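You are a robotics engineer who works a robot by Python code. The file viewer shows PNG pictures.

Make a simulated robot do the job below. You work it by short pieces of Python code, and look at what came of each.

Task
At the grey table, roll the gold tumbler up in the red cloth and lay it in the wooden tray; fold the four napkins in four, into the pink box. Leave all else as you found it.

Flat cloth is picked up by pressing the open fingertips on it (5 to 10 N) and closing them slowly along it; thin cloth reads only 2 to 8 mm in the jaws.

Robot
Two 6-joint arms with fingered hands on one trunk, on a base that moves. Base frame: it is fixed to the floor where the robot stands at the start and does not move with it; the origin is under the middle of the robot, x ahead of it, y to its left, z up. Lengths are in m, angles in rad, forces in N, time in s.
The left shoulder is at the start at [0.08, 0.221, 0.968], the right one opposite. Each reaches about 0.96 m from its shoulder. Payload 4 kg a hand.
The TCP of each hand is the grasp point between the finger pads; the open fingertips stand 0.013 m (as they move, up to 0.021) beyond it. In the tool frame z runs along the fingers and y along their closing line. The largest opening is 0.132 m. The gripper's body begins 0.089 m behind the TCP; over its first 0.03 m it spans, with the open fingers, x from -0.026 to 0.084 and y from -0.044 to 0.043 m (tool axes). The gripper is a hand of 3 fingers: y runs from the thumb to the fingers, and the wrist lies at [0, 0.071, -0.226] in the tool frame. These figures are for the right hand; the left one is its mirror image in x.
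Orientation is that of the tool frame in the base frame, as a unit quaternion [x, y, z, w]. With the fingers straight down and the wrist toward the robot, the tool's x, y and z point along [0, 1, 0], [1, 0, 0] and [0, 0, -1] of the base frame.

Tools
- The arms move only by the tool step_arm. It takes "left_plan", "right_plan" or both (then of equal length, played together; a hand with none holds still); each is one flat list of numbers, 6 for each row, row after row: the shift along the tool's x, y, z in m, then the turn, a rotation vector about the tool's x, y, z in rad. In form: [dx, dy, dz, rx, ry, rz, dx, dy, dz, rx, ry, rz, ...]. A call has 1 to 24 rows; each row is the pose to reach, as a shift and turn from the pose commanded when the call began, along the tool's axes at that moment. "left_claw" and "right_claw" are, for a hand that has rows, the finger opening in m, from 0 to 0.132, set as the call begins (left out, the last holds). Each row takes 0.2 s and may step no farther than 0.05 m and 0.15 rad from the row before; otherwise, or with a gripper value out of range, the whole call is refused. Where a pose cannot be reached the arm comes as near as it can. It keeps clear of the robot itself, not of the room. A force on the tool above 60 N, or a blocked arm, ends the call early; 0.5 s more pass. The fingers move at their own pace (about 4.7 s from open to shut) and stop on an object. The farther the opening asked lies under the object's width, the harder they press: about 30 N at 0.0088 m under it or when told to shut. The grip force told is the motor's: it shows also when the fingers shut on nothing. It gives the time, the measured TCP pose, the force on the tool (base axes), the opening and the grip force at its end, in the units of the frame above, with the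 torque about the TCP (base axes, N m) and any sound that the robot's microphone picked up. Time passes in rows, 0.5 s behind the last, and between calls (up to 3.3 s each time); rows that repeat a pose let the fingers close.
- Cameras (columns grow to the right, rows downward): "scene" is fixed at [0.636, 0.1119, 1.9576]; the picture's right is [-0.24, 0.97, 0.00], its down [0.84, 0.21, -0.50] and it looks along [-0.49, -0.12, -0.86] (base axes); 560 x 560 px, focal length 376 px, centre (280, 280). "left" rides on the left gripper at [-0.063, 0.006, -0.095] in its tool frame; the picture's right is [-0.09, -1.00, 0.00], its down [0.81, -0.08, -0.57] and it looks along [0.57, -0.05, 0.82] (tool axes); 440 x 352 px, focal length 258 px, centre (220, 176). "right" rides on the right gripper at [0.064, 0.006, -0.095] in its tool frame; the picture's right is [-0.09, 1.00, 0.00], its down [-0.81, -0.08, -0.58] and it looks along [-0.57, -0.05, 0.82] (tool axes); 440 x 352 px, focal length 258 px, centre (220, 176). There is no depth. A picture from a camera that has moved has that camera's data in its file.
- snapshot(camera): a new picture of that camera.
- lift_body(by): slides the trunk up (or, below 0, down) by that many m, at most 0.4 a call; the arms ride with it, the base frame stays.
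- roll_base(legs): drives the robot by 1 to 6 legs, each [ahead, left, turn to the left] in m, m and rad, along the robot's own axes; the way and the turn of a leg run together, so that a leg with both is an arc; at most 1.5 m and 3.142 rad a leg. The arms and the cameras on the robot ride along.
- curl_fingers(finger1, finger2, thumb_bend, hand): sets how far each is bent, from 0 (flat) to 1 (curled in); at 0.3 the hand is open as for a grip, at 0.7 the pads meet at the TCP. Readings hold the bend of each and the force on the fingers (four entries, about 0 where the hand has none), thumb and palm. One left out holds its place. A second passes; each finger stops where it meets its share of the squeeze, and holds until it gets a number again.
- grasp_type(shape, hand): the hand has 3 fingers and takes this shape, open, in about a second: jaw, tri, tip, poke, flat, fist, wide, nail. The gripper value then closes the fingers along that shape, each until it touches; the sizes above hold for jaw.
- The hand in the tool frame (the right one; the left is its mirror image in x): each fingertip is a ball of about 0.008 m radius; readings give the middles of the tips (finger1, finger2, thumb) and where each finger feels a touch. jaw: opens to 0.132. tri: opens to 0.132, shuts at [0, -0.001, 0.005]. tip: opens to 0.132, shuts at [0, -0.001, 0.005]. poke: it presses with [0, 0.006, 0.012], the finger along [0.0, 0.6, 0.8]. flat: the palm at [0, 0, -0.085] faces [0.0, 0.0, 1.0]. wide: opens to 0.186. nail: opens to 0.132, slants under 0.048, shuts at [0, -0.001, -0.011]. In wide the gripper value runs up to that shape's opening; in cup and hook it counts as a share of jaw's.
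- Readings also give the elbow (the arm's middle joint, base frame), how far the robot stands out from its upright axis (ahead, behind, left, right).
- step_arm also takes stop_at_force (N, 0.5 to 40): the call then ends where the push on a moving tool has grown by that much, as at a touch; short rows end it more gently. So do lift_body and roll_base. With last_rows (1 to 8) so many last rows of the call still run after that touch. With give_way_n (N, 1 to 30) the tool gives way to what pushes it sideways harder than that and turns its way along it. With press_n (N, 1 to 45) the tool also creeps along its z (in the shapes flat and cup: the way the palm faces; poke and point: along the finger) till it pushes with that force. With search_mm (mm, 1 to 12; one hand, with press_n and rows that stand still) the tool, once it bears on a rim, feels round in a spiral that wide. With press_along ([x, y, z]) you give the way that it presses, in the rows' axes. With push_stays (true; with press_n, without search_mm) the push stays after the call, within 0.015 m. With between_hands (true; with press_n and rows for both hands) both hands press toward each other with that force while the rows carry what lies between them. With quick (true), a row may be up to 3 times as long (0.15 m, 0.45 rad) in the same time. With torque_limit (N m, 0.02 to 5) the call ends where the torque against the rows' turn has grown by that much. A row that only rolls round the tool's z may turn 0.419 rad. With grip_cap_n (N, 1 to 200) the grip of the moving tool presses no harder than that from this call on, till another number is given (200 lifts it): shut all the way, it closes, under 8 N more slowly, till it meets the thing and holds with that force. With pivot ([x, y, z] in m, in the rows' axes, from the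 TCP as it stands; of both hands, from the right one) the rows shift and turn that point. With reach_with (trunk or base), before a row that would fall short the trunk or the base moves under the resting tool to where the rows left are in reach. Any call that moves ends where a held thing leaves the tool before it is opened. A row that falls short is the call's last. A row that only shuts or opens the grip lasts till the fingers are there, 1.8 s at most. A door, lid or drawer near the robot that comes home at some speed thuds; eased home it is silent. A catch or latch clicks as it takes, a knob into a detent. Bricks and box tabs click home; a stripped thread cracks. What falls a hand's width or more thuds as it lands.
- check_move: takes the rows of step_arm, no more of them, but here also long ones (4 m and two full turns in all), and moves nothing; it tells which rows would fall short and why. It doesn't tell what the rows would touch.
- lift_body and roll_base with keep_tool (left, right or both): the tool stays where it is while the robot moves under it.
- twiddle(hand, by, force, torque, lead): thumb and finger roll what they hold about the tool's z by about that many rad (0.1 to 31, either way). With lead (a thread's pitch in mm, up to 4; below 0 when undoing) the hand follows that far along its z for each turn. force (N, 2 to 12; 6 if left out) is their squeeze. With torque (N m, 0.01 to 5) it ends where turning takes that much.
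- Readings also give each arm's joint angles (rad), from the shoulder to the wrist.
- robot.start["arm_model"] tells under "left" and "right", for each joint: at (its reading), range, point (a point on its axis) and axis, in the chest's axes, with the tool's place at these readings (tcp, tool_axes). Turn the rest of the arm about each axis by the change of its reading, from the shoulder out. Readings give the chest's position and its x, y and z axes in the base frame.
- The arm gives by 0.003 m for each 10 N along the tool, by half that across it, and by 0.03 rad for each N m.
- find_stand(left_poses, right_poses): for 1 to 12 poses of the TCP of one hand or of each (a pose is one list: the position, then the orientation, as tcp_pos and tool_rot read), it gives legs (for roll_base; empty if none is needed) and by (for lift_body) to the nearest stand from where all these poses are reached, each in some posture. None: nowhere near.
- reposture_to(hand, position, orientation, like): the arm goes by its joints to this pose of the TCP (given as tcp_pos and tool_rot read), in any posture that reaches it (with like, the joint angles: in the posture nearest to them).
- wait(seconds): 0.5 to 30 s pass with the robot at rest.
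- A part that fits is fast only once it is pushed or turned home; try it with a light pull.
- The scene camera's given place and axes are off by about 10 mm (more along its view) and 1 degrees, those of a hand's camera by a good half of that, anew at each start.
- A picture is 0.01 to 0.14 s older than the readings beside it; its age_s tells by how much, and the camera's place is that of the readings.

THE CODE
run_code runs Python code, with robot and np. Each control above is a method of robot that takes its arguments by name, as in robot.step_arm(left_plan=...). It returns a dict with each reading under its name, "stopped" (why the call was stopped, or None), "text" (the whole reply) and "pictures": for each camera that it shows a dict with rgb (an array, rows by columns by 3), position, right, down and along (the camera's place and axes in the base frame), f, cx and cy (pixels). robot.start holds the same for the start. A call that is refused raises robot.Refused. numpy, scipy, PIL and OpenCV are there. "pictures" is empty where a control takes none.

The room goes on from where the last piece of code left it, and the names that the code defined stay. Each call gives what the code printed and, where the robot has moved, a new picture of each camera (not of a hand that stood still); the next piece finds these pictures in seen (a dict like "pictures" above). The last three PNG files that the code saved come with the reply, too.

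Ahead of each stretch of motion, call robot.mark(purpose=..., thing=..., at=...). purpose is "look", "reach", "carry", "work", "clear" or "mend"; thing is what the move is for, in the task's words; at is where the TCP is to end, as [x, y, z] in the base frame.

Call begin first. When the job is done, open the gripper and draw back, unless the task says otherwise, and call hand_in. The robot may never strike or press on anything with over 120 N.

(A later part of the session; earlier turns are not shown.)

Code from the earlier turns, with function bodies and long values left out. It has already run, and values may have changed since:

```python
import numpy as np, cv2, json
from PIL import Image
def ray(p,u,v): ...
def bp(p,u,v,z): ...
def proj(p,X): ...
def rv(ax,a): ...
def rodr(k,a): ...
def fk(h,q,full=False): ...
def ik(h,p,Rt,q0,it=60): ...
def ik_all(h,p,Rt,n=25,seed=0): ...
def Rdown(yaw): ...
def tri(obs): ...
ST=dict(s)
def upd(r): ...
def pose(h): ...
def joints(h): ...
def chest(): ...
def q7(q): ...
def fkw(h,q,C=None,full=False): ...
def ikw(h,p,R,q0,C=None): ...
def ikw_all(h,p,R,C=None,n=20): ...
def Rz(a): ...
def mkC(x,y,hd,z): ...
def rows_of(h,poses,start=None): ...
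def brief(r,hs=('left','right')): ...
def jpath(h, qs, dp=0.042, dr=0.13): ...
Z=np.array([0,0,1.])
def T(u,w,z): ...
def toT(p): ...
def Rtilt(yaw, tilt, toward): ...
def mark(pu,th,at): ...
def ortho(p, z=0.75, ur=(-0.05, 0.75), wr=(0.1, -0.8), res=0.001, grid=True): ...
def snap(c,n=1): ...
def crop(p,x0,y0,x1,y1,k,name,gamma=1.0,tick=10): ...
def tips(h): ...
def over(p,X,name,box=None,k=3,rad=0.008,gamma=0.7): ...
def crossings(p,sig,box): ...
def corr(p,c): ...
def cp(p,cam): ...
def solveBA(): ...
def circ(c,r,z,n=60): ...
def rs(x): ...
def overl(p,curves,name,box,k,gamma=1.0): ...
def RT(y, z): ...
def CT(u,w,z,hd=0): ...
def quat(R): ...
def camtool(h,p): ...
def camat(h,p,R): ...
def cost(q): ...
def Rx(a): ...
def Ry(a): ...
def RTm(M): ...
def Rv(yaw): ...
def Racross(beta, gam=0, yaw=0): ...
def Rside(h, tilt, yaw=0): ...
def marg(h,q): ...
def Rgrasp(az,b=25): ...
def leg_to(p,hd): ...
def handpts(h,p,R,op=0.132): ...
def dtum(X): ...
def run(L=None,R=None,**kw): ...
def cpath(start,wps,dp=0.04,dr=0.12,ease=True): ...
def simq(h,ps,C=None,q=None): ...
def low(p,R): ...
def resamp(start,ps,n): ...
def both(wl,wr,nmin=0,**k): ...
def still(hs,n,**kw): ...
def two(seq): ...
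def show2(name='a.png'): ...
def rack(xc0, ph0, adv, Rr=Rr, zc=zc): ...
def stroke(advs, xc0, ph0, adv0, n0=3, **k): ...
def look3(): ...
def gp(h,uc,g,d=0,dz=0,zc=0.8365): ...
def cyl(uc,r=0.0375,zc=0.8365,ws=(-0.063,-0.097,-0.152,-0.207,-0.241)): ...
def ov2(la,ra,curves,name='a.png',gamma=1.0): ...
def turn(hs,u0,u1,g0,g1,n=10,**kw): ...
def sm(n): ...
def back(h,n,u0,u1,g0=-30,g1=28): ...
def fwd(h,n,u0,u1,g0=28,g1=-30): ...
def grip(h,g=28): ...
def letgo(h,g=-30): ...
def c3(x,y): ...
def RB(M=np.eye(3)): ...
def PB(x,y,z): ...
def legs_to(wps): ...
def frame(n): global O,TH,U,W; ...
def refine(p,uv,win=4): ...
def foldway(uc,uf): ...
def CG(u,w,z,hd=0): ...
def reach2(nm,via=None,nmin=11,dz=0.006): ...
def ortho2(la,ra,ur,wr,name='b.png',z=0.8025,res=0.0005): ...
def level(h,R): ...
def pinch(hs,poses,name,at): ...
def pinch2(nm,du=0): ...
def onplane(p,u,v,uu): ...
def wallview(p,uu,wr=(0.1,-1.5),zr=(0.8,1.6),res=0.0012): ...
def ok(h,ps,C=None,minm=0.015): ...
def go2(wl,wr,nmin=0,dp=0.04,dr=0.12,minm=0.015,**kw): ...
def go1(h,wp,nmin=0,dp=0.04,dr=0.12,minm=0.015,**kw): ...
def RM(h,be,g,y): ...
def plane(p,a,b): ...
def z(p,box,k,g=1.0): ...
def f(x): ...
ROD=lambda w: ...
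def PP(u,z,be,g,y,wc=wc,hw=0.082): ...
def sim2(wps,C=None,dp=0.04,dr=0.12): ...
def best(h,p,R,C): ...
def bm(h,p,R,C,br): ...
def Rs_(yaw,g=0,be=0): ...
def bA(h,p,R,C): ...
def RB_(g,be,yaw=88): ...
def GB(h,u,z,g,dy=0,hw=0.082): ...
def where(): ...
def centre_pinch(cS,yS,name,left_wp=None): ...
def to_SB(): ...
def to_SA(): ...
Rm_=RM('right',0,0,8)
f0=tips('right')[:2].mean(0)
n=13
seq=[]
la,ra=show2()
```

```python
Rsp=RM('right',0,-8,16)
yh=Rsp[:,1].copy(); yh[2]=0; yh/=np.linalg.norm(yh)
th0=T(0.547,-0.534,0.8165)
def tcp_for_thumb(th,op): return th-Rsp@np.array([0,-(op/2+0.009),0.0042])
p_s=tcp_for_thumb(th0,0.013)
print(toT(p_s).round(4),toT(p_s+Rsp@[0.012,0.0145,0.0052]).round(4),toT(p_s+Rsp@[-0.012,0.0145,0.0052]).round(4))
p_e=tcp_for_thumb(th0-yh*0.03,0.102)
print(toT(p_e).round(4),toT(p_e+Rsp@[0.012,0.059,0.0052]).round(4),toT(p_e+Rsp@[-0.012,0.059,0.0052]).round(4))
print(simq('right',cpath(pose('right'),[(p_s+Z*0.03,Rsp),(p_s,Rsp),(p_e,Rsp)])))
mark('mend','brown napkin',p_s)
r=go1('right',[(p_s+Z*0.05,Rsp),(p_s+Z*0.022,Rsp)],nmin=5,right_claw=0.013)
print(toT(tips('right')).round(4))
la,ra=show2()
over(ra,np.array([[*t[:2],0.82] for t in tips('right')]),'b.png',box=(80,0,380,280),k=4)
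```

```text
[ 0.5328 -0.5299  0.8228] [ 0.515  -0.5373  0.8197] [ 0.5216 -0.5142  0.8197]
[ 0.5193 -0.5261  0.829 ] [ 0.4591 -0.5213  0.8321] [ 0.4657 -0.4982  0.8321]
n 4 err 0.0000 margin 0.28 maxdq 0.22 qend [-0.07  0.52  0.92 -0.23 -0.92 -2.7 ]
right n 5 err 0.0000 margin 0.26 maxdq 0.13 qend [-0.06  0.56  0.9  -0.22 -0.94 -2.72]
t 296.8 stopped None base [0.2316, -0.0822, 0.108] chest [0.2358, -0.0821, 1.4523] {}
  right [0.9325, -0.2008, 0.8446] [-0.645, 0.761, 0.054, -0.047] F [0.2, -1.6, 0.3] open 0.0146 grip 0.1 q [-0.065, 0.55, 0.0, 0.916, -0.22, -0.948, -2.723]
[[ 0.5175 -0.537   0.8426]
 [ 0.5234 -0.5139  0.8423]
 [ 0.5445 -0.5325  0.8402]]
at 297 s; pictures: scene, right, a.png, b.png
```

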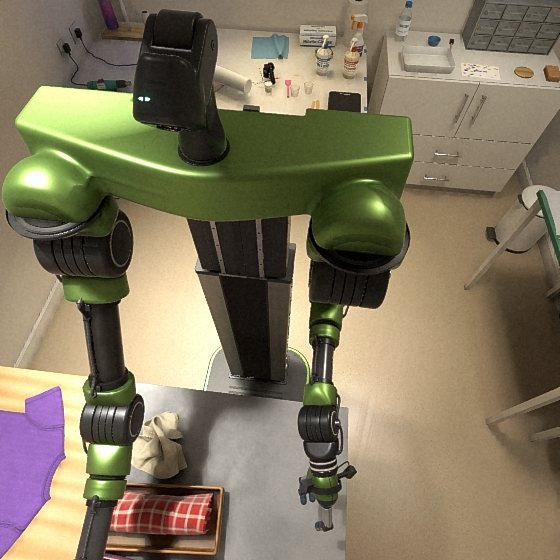

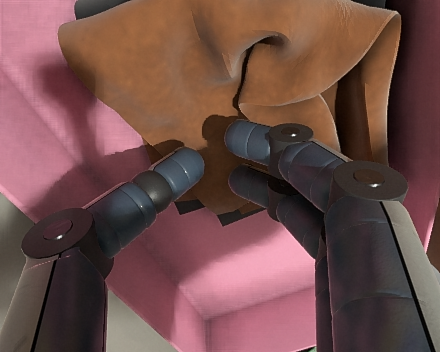

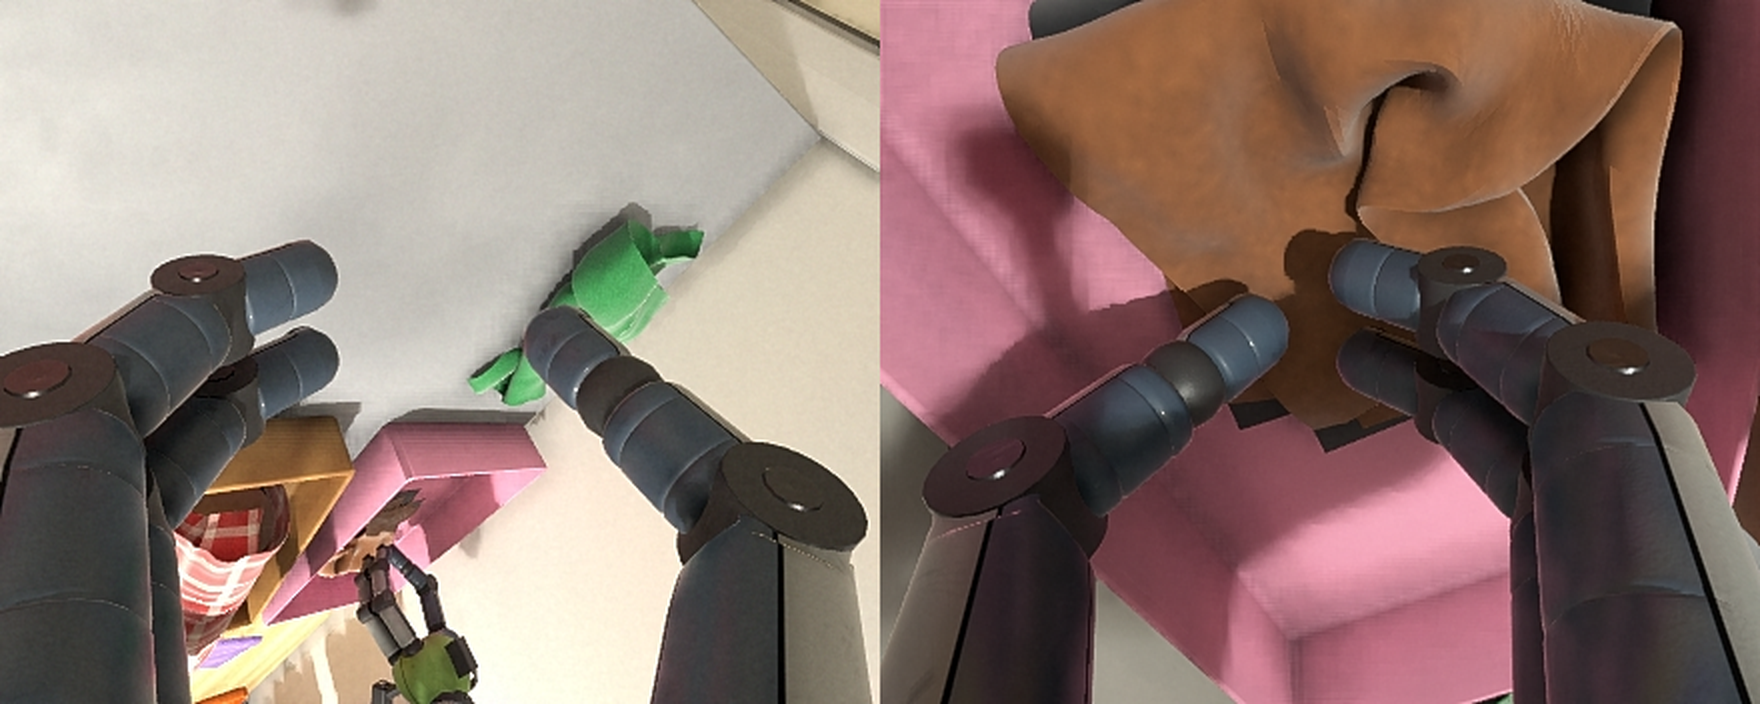

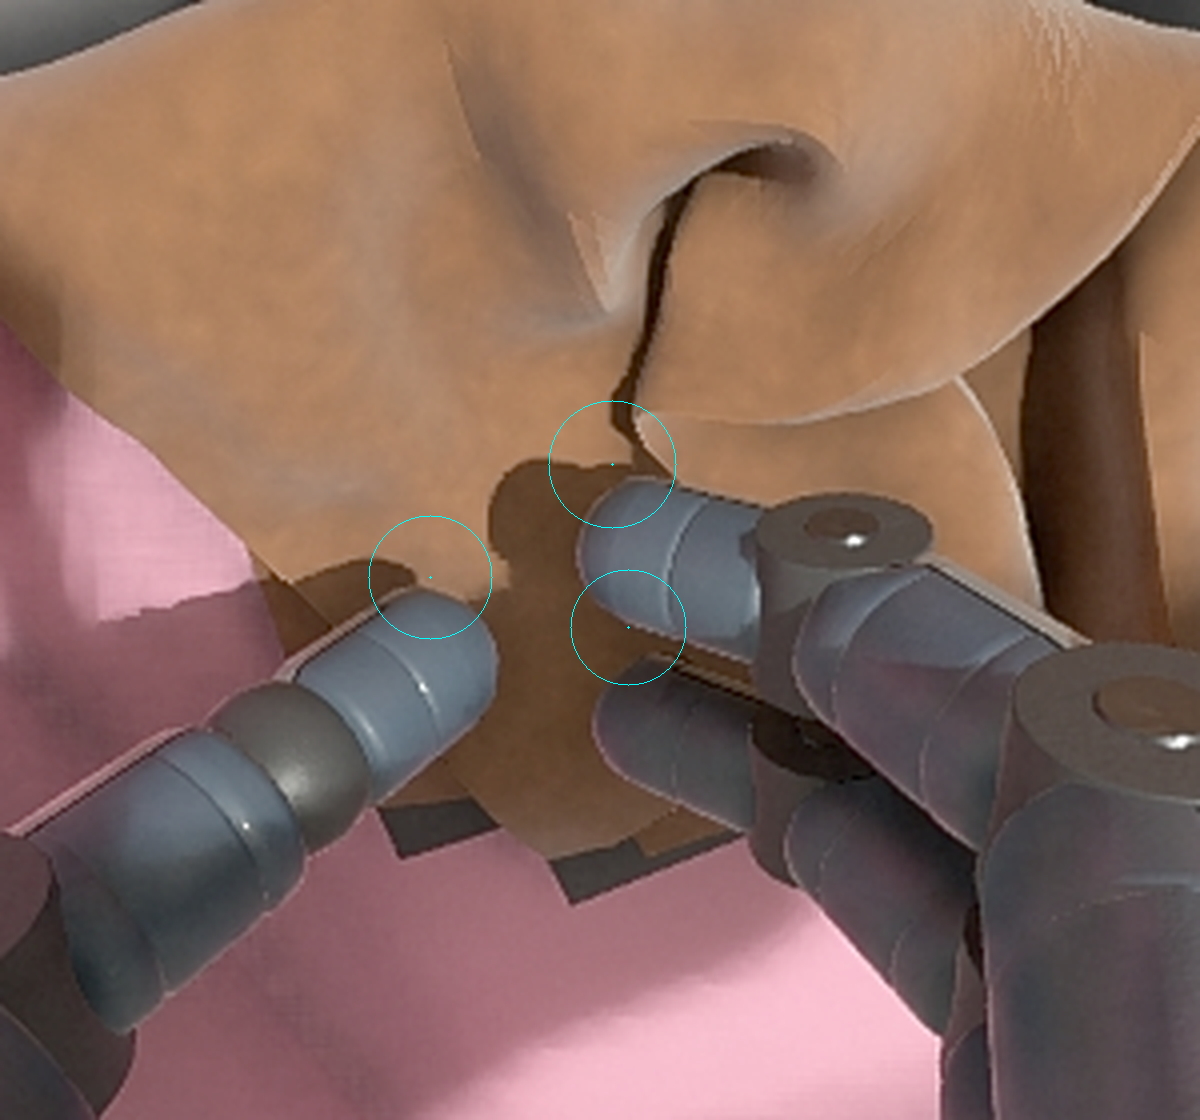

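```python
th0=T(0.552,-0.533,0.8165)
p_s=tcp_for_thumb(th0,0.0146)
r=run(R=[(p_s+Z*0.012,Rsp),(p_s+Z*0.004,Rsp),(p_s,Rsp),(p_s-Z*0.001,Rsp)],stop_at_force=6)
r=still(['right'],4,press_n=4)
print(toT(tips('right')).round(4),ST['right_finger forces'],ST.get('right_touch'))
la,ra=show2()
```

```text
t 298.4 stopped None base [0.2316, -0.0822, 0.108] chest [0.2356, -0.0821, 1.4523] {}
  right [0.9375, -0.2, 0.8234] [-0.645, 0.761, 0.053, -0.046] F [0.0, -1.3, 3.0] open 0.0134 grip 0.1 q [-0.063, 0.595, 0.0, 0.777, -0.237, -0.85, -2.693]
t 299.4 stopped None base [0.2316, -0.0822, 0.108] chest [0.2356, -0.0821, 1.4523] {}
  right [0.9375, -0.2001, 0.8231] [-0.646, 0.76, 0.052, -0.045] F [0.2, -1.0, 3.9] open 0.0134 grip 0.1 q [-0.063, 0.593, 0.0, 0.778, -0.239, -0.848, -2.693]
[[ 0.5196 -0.536   0.8204]
 [ 0.5278 -0.5138  0.8203]
 [ 0.5518 -0.5323  0.8171]] [0.1, 0.0, 0.1, 0.0, 0.0, 0.0] [None, None, [0.0029, -0.0101, 0.0089]]
at 299 s; pictures: scene, right, a.png
```

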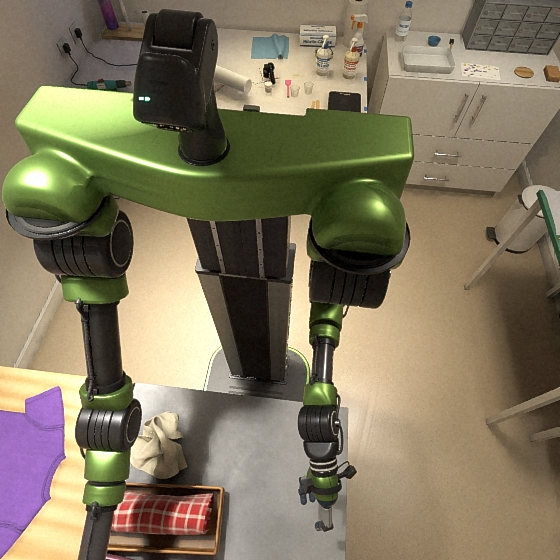

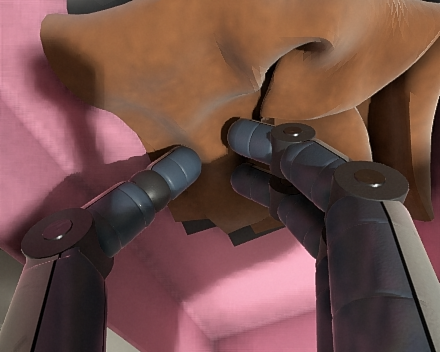

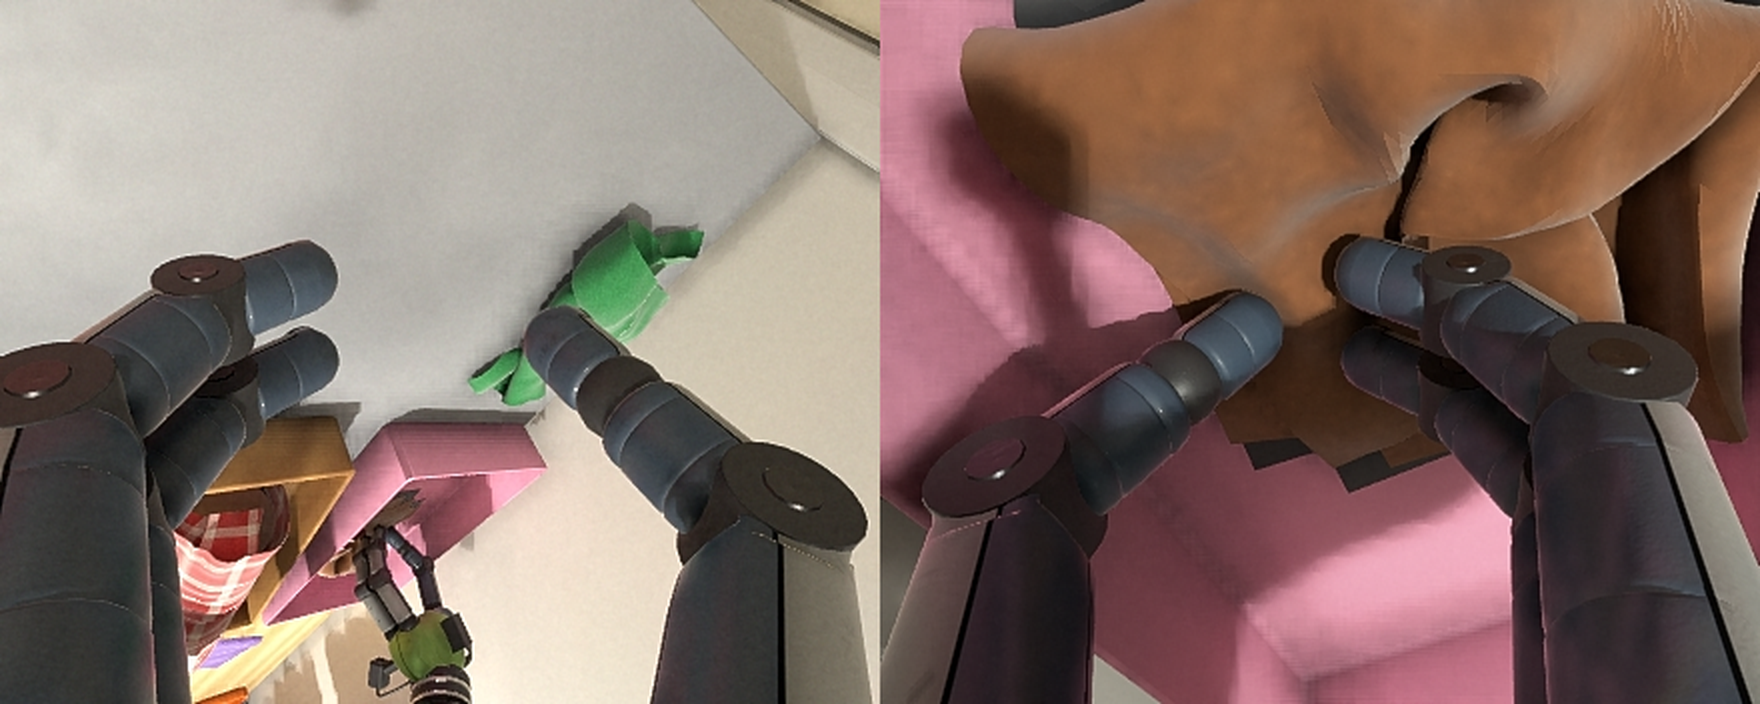

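```python
def spread(op0,op1,dth,n,press=4.5):
    th=tips('right')[2]; p0=pose('right')[0]
    base=tcp_for_thumb(th,op0)
    seq=[]
    for i in range(n):
        s=min(1,(i+1)/(n-1.))
        seq.append((p0+tcp_for_thumb(th-yh*dth*s,op0+(op1-op0)*s)-base-Z*0.0005,Rsp))
    assert ok('right',seq)
    r=run(R=seq,press_n=press,right_claw=op1)
    print(toT(tips('right')).round(4),ST.get('right_touch'))
spread(0.0134,0.062,0.016,10)
la,ra=show2()
```

```text
right n 10 err 0.0000 margin 0.31 maxdq 0.02 qend [-0.07  0.57  0.83 -0.24 -0.88 -2.69]
t 301.6 stopped None base [0.2316, -0.0822, 0.108] chest [0.2341, -0.082, 1.4524] {}
  right [0.9278, -0.1983, 0.8252] [-0.645, 0.761, 0.051, -0.044] F [-2.3, -1.2, 7.7] open 0.0622 grip 0.1 q [-0.07, 0.552, 0.0, 0.852, -0.239, -0.881, -2.693]
[[ 0.4876 -0.5272  0.8248]
 [ 0.4948 -0.5036  0.8254]
 [ 0.567  -0.5375  0.8154]] [None, None, [0.0029, -0.0101, 0.0089]]
at 302 s; pictures: scene, right, a.png
```

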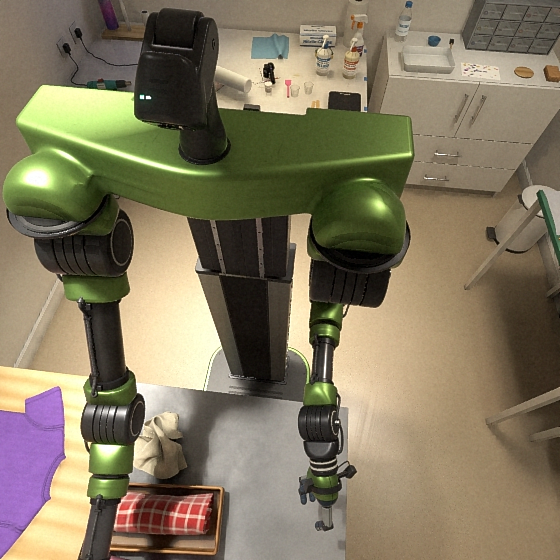

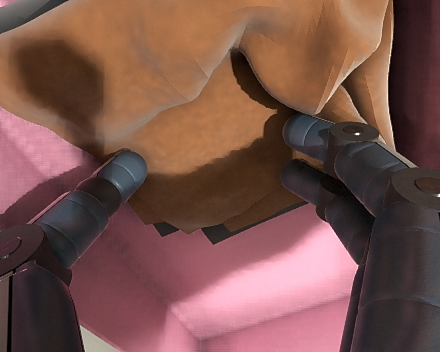

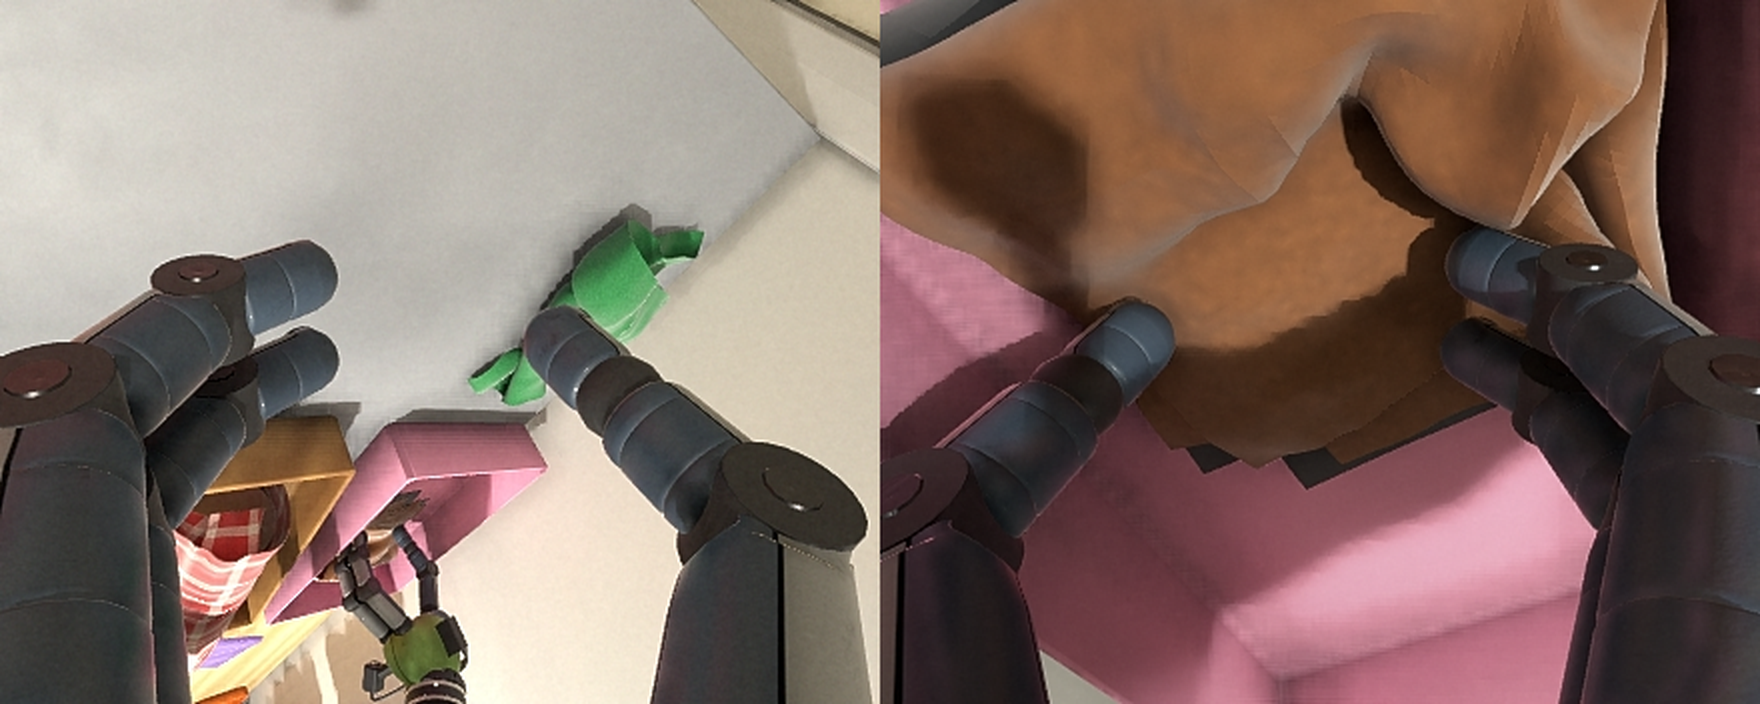

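```python
spread(0.0622,0.104,0.011,9,press=5)
la,ra=show2()
```

```text
right n 9 err 0.0000 margin 0.31 maxdq 0.02 qend [-0.08  0.52  0.9  -0.23 -0.91 -2.7 ]
t 304.2 stopped None base [0.2316, -0.0822, 0.108] chest [0.2354, -0.0821, 1.4523] {}
  right [0.9192, -0.1971, 0.8267] [-0.644, 0.762, 0.054, -0.044] F [0.8, -1.7, 4.2] open 0.0907 grip 1.3 q [-0.073, 0.515, 0.0, 0.922, -0.23, -0.915, -2.695]
[[ 0.4695 -0.5218  0.8277]
 [ 0.4776 -0.4988  0.8277]
 [ 0.5743 -0.5395  0.8153]] [None, None, [0.0029, -0.0101, 0.0089]]
at 304 s; pictures: scene, right, a.png
```

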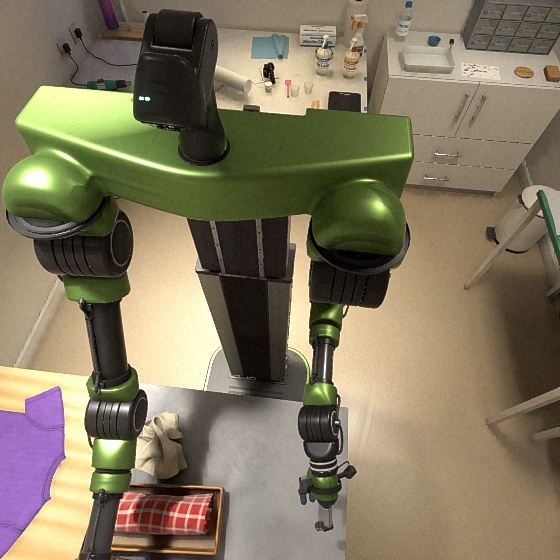

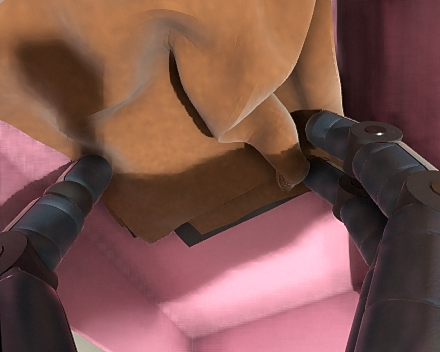

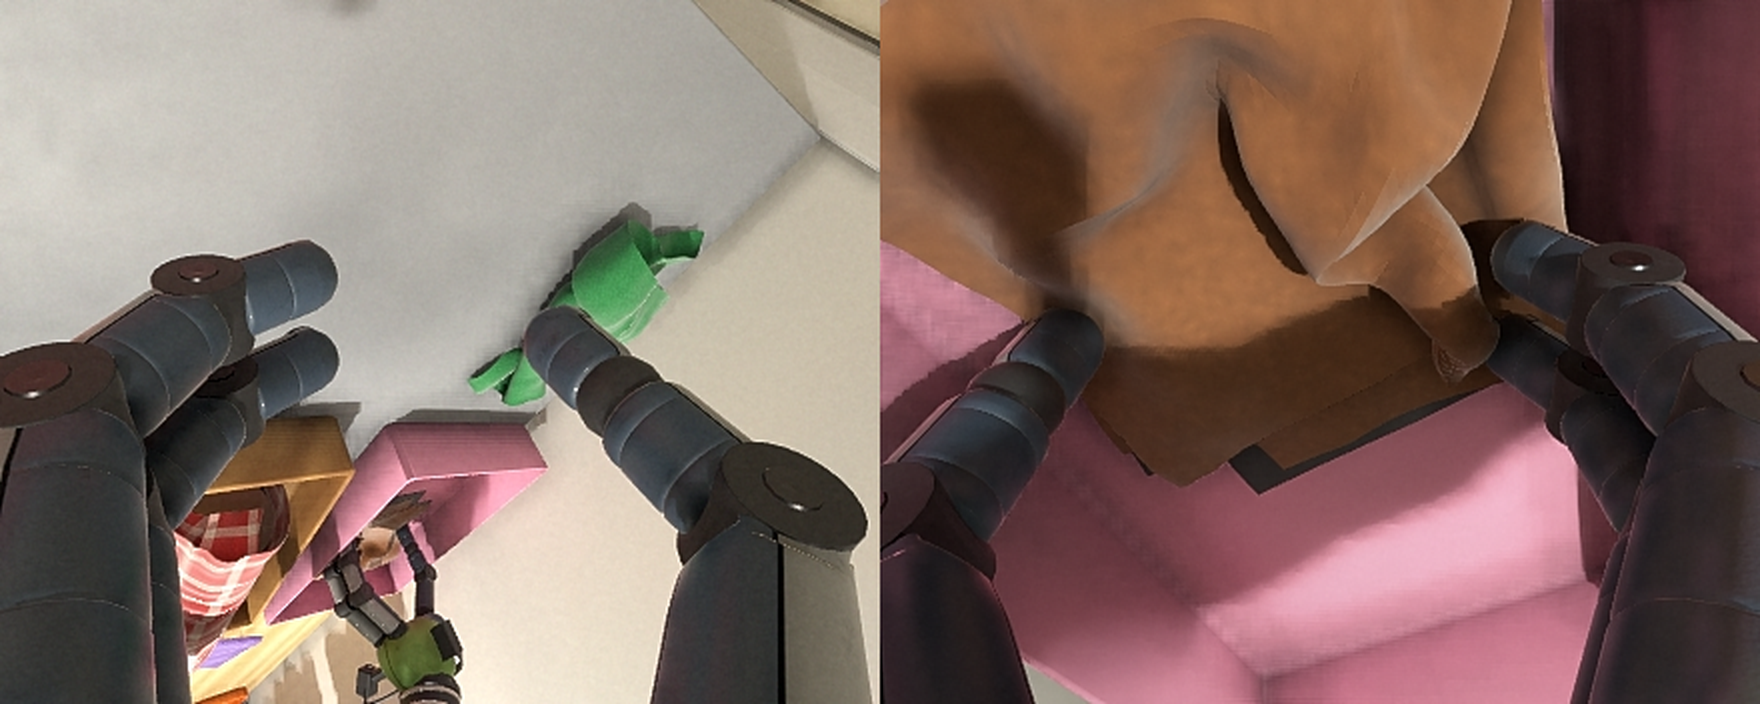

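```python
Rb2=ra
p0=pose('right')[0]
r=go1('right',[(p0+Z*0.03,Rsp),(T(0.512,-0.528,0.895),RM('right',0,0,16))],nmin=6,dp=0.03,right_claw=0.062)
la,ra=show2()
Image.fromarray(ortho(ra,0.82,(0.42,0.64),(-0.42,-0.64),0.00025)).save('b.png')
crop(la,150,230,240,305,12,'c.png',gamma=0.7)
```

```text
right n 6 err 0.0000 margin 0.28 maxdq 0.11 qend [-0.09  0.37  1.32 -0.27 -1.04 -2.72]
t 305.4 stopped stopped in row 4 (right hand): the held thing left the tool; the commanded pose is now the measured one base [0.2316, -0.0822, 0.108] chest [0.2357, -0.0822, 1.4523] {}
  right [0.9173, -0.1985, 0.868] [-0.645, 0.763, 0.039, -0.032] F [0.0, -1.2, 0.1] open 0.0596 grip 0.1 q [-0.079, 0.452, 0.0, 1.14, -0.23, -1.033, -2.721]
at 305 s; pictures: scene, right, a.png, b.png, c.png
```

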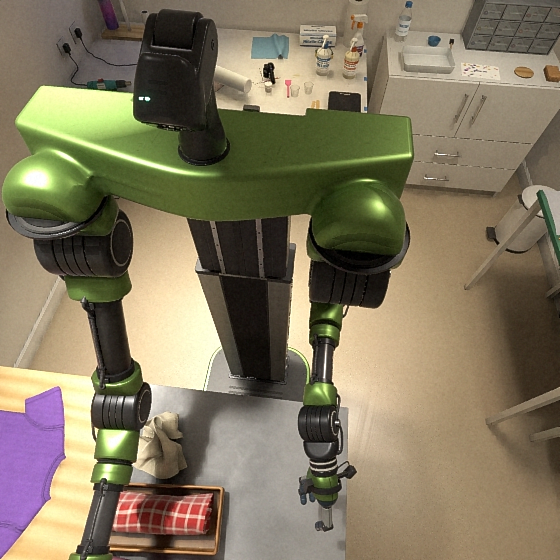

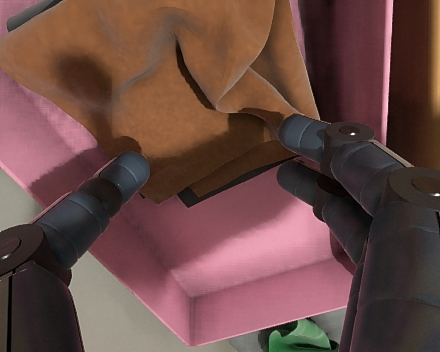

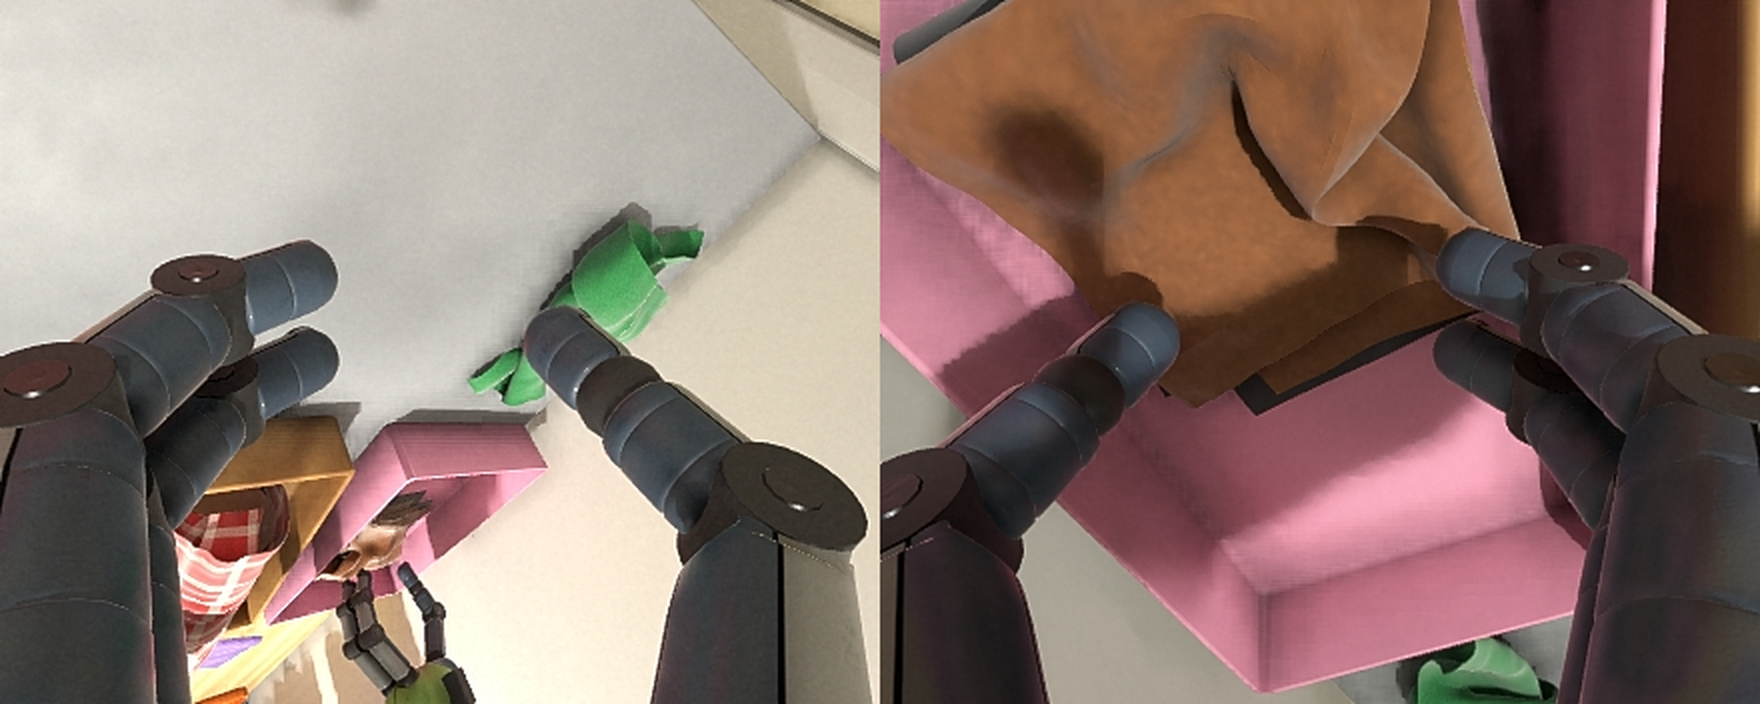

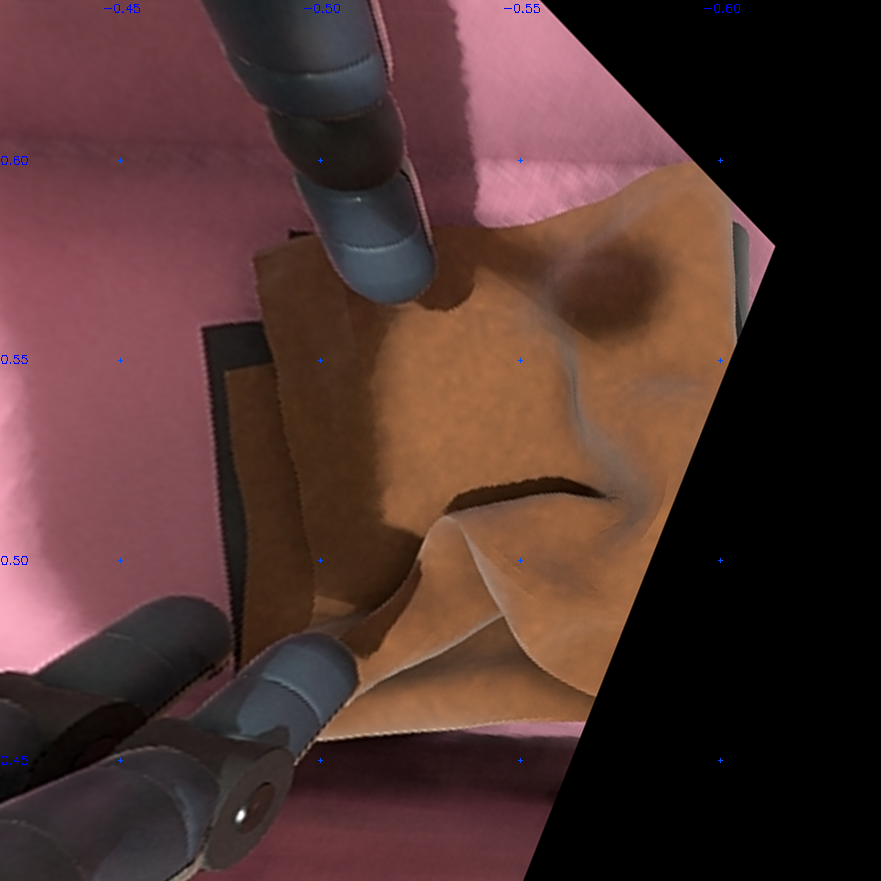

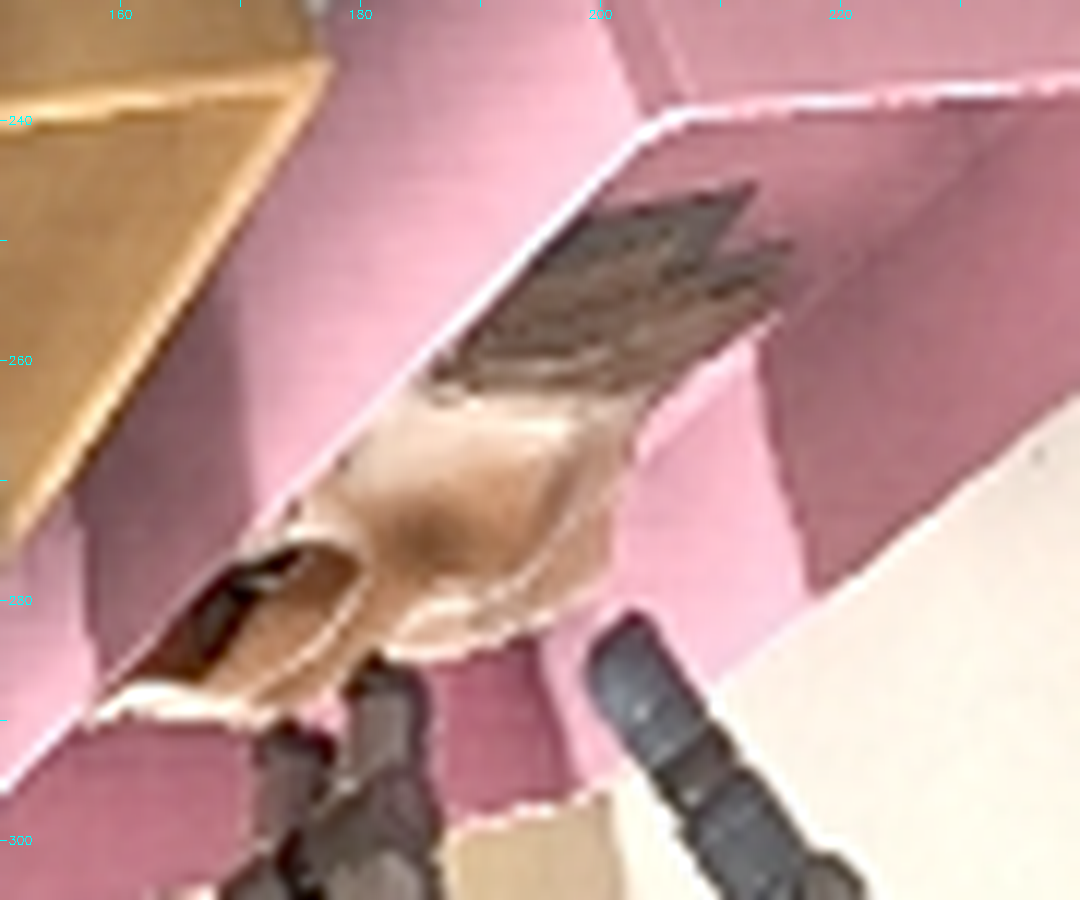

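```python
for nm,a,b in[('apex',(219,141),(218,109)),('notch',(169,33),(176,33)),('cross',(273,93),(250,66))]:
    X,res=tri([(Rb2,*a),(ra,*b)]); print(nm,toT(X).round(4),res)
Rp_=RM('right',0,0,9)
pP=T(0.489,-0.514,0.83)
mark('mend','brown napkin',pP)
r=go1('right',[(pP+Z*0.022,Rp_)],nmin=6,right_claw=0.034)
print(toT(tips('right')).round(4))
la,ra=show2()
over(ra,np.array([[*t[:2],0.825] for t in tips('right')]),'b.png',box=(80,0,380,280),k=4)
```

```text
apex [ 0.5127 -0.5306  0.8188] [[5.0, -1.7], [-3.9, 1.3]]
notch [ 0.5215 -0.5692  0.7367] [[0.5, 2.4], [-0.4, -1.9]]
cross [ 0.4889 -0.5492  0.8352] [[2.7, -3.4], [-1.9, 2.6]]
right n 6 err 0.0000 margin 0.19 maxdq 0.04 qend [-0.1   0.3   1.3  -0.21 -0.93 -2.82]
t 307.3 stopped None base [0.2316, -0.0822, 0.108] chest [0.2354, -0.0822, 1.4523] {}
  right [0.8868, -0.1909, 0.8521] [-0.691, 0.723, 0.002, -0.002] F [0.1, -0.7, 0.0] open 0.035 grip 0.1 q [-0.105, 0.298, 0.0, 1.307, -0.208, -0.937, -2.815]
[[ 0.4617 -0.5221  0.8473]
 [ 0.4658 -0.4981  0.8473]
 [ 0.5145 -0.5177  0.8481]]
at 307 s; pictures: scene, right, a.png, b.png
```

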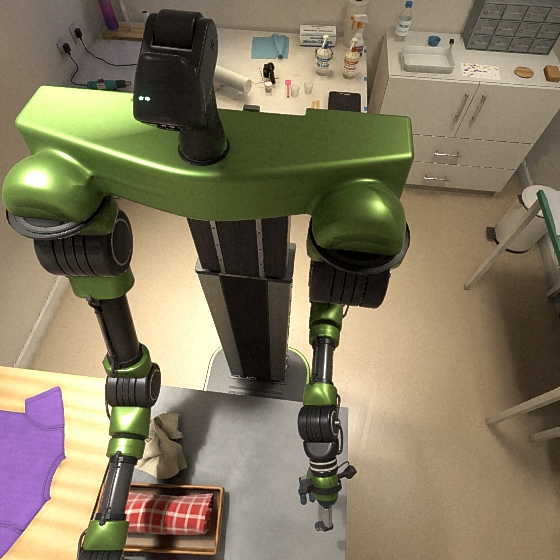

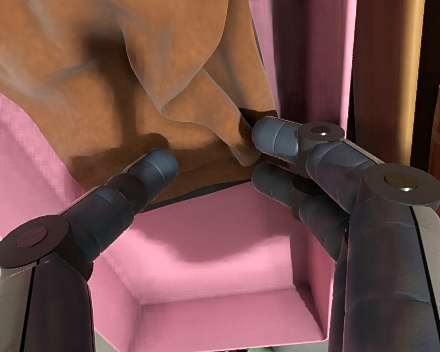

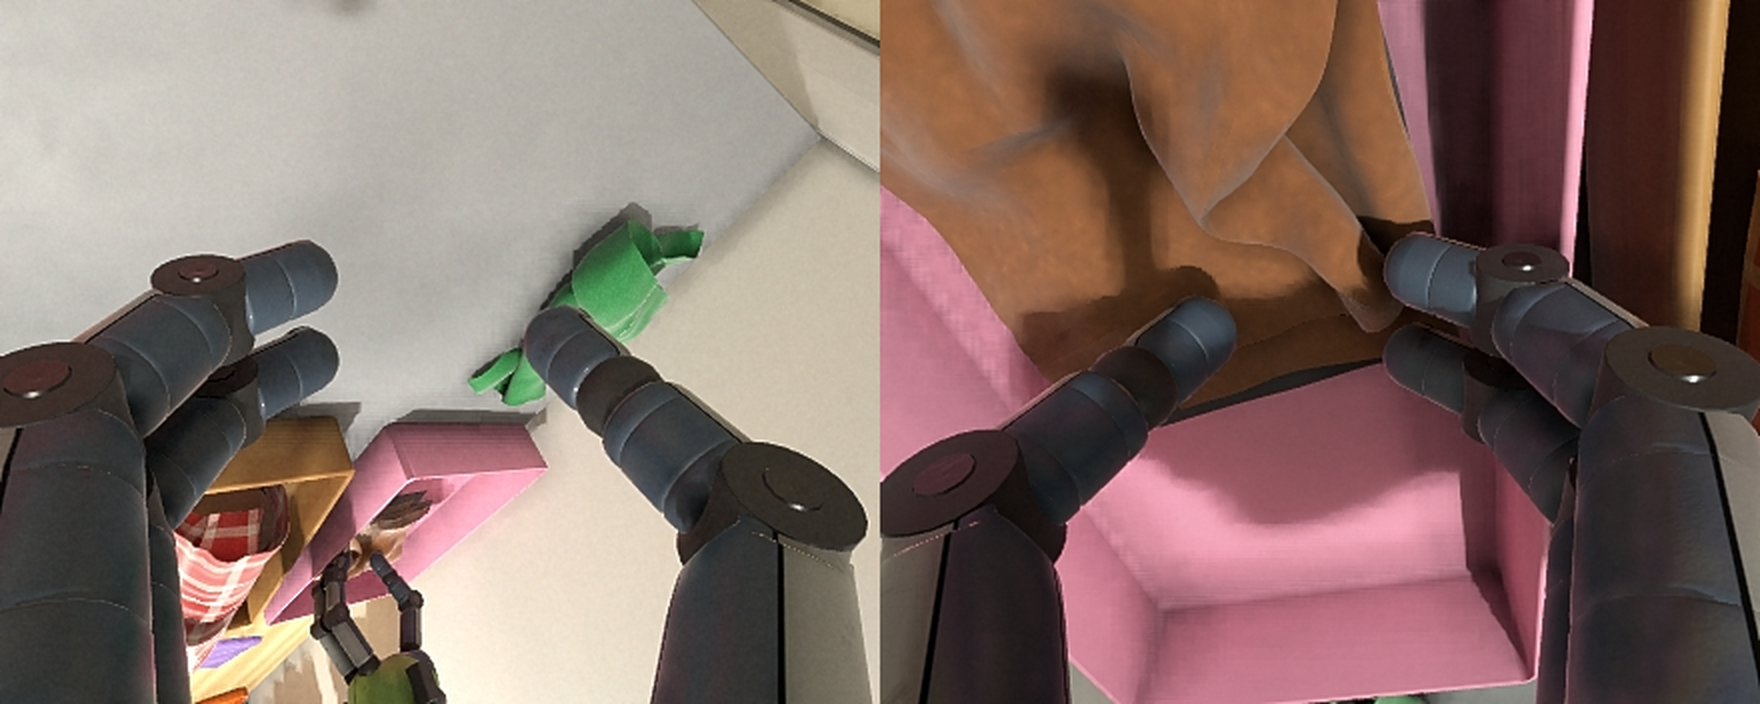

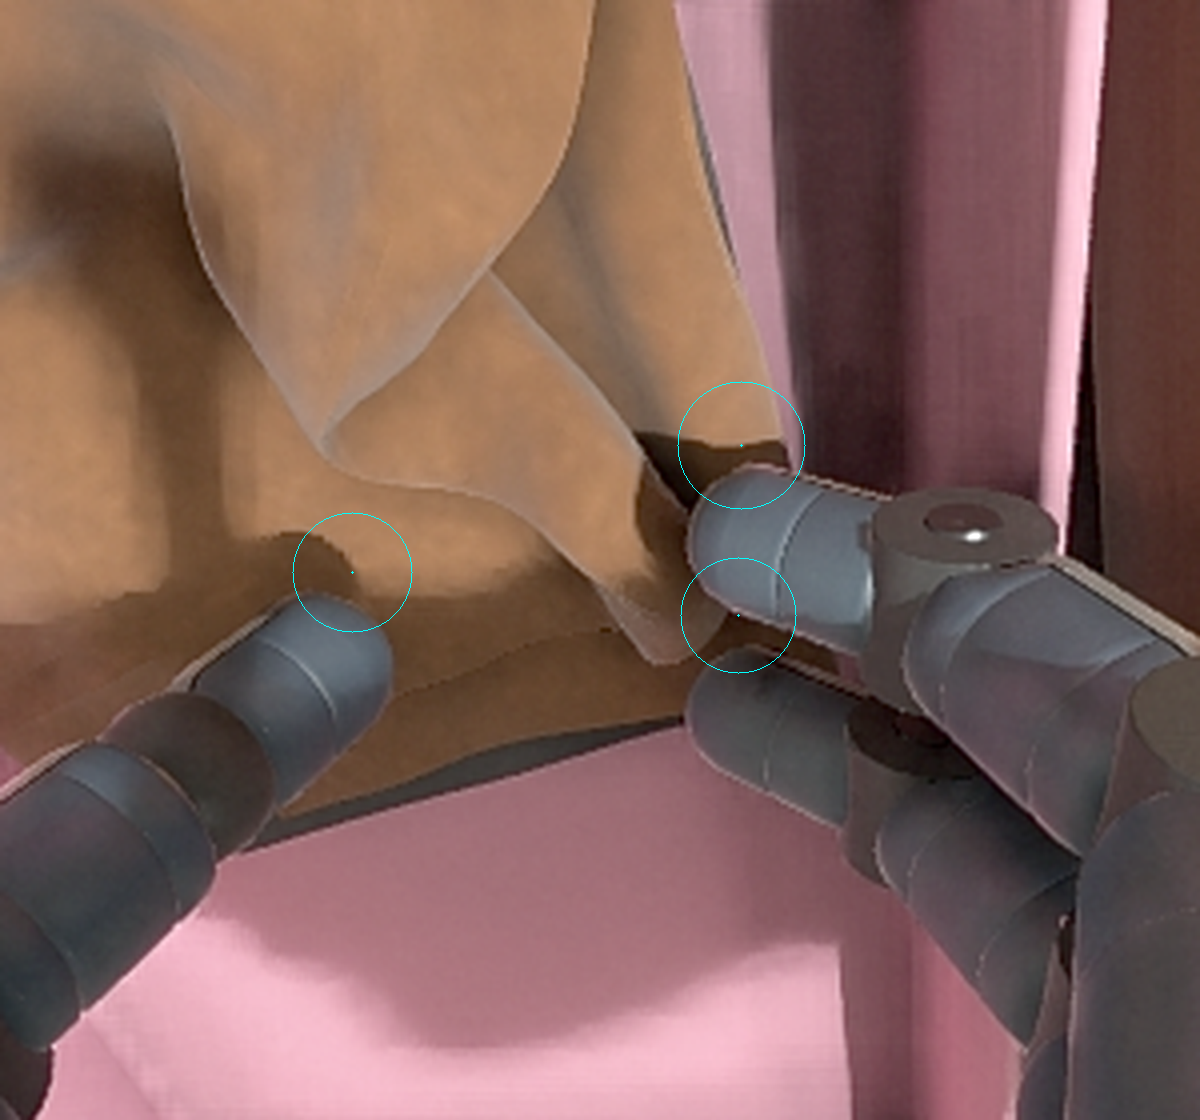

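```python
for nm,a,b in[('apex',(219,141),(160,110)),('cross',(273,93),(202,67)),('tail',(286,190),(245,165)),('mid',(250,144),(203,124))]:
    X,res=tri([(Rb2,*a),(ra,*b)]); print(nm,toT(X).round(4),res)
for px in[(160,110),(203,124),(245,165)]:
    print(px,[toT(bp(ra,*px,z_)).round(3).tolist() for z_ in(0.82,0.83,0.84)],[proj(la,bp(ra,*px,z_))[0].round(1).tolist() for z_ in(0.82,0.83,0.84)])
```

```text
apex [ 0.514  -0.5336  0.8215] [[0.8, -3.3], [-1.1, 2.8]]
cross [ 0.4872 -0.5481  0.8286] [[2.0, -7.7], [-2.0, 6.4]]
tail [ 0.4844 -0.4652  0.7886] [[4.5, -8.1], [-5.3, 6.6]]
mid [ 0.5003 -0.5087  0.7923] [[0.7, -2.7], [-0.9, 2.3]]
(160, 110) [[0.513, -0.534, 0.82], [0.51, -0.537, 0.83], [0.507, -0.541, 0.84]] [[180.2, 271.6], [179.6, 276.8], [179.0, 282.2]]
(203, 124) [[0.494, -0.521, 0.82], [0.493, -0.526, 0.83], [0.491, -0.53, 0.84]] [[175.0, 270.4], [174.8, 275.9], [174.6, 281.5]]
(245, 165) [[0.478, -0.491, 0.82], [0.477, -0.497, 0.83], [0.477, -0.504, 0.84]] [[174.1, 264.9], [174.0, 271.1], [173.8, 277.3]]
at 307 s; pictures: none, as the robot has not moved
```

```python
pP=T(0.492,-0.518,0.829)
r=run(R=[(pP+Z*0.01,Rp_),(pP+Z*0.002,Rp_),(pP,Rp_)],stop_at_force=5)
seq=[(pP+Rp_[:,1]*0.007*min(1,(i+1)/6.),Rp_) for i in range(8)]
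r=run(R=seq,right_claw=0.0,grip_cap_n=8)
print(ST['right_fingertips'])
la,ra=show2()
```

```text
t 308.9 stopped None base [0.2316, -0.0822, 0.108] chest [0.2355, -0.0822, 1.4523] {}
  right [0.891, -0.1947, 0.8296] [-0.691, 0.723, -0.001, 0.002] F [0.0, -0.4, 0.2] open 0.035 grip 0.1 q [-0.096, 0.311, 0.0, 1.222, -0.215, -0.857, -2.805]
t 311.2 stopped None base [0.2316, -0.0822, 0.108] chest [0.2351, -0.0822, 1.4523] {}
  right [0.8836, -0.1941, 0.8288] [-0.694, 0.72, -0.001, 0.001] F [0.0, -0.5, 1.9] open 0.0 grip 5.5 q [-0.098, 0.29, 0.0, 1.248, -0.208, -0.862, -2.813]
[[0.0121, 0.0049, 0.0066], [-0.0117, 0.0066, 0.0073], [0.0001, -0.0075, 0.0064]]
at 311 s; pictures: scene, right, a.png
```

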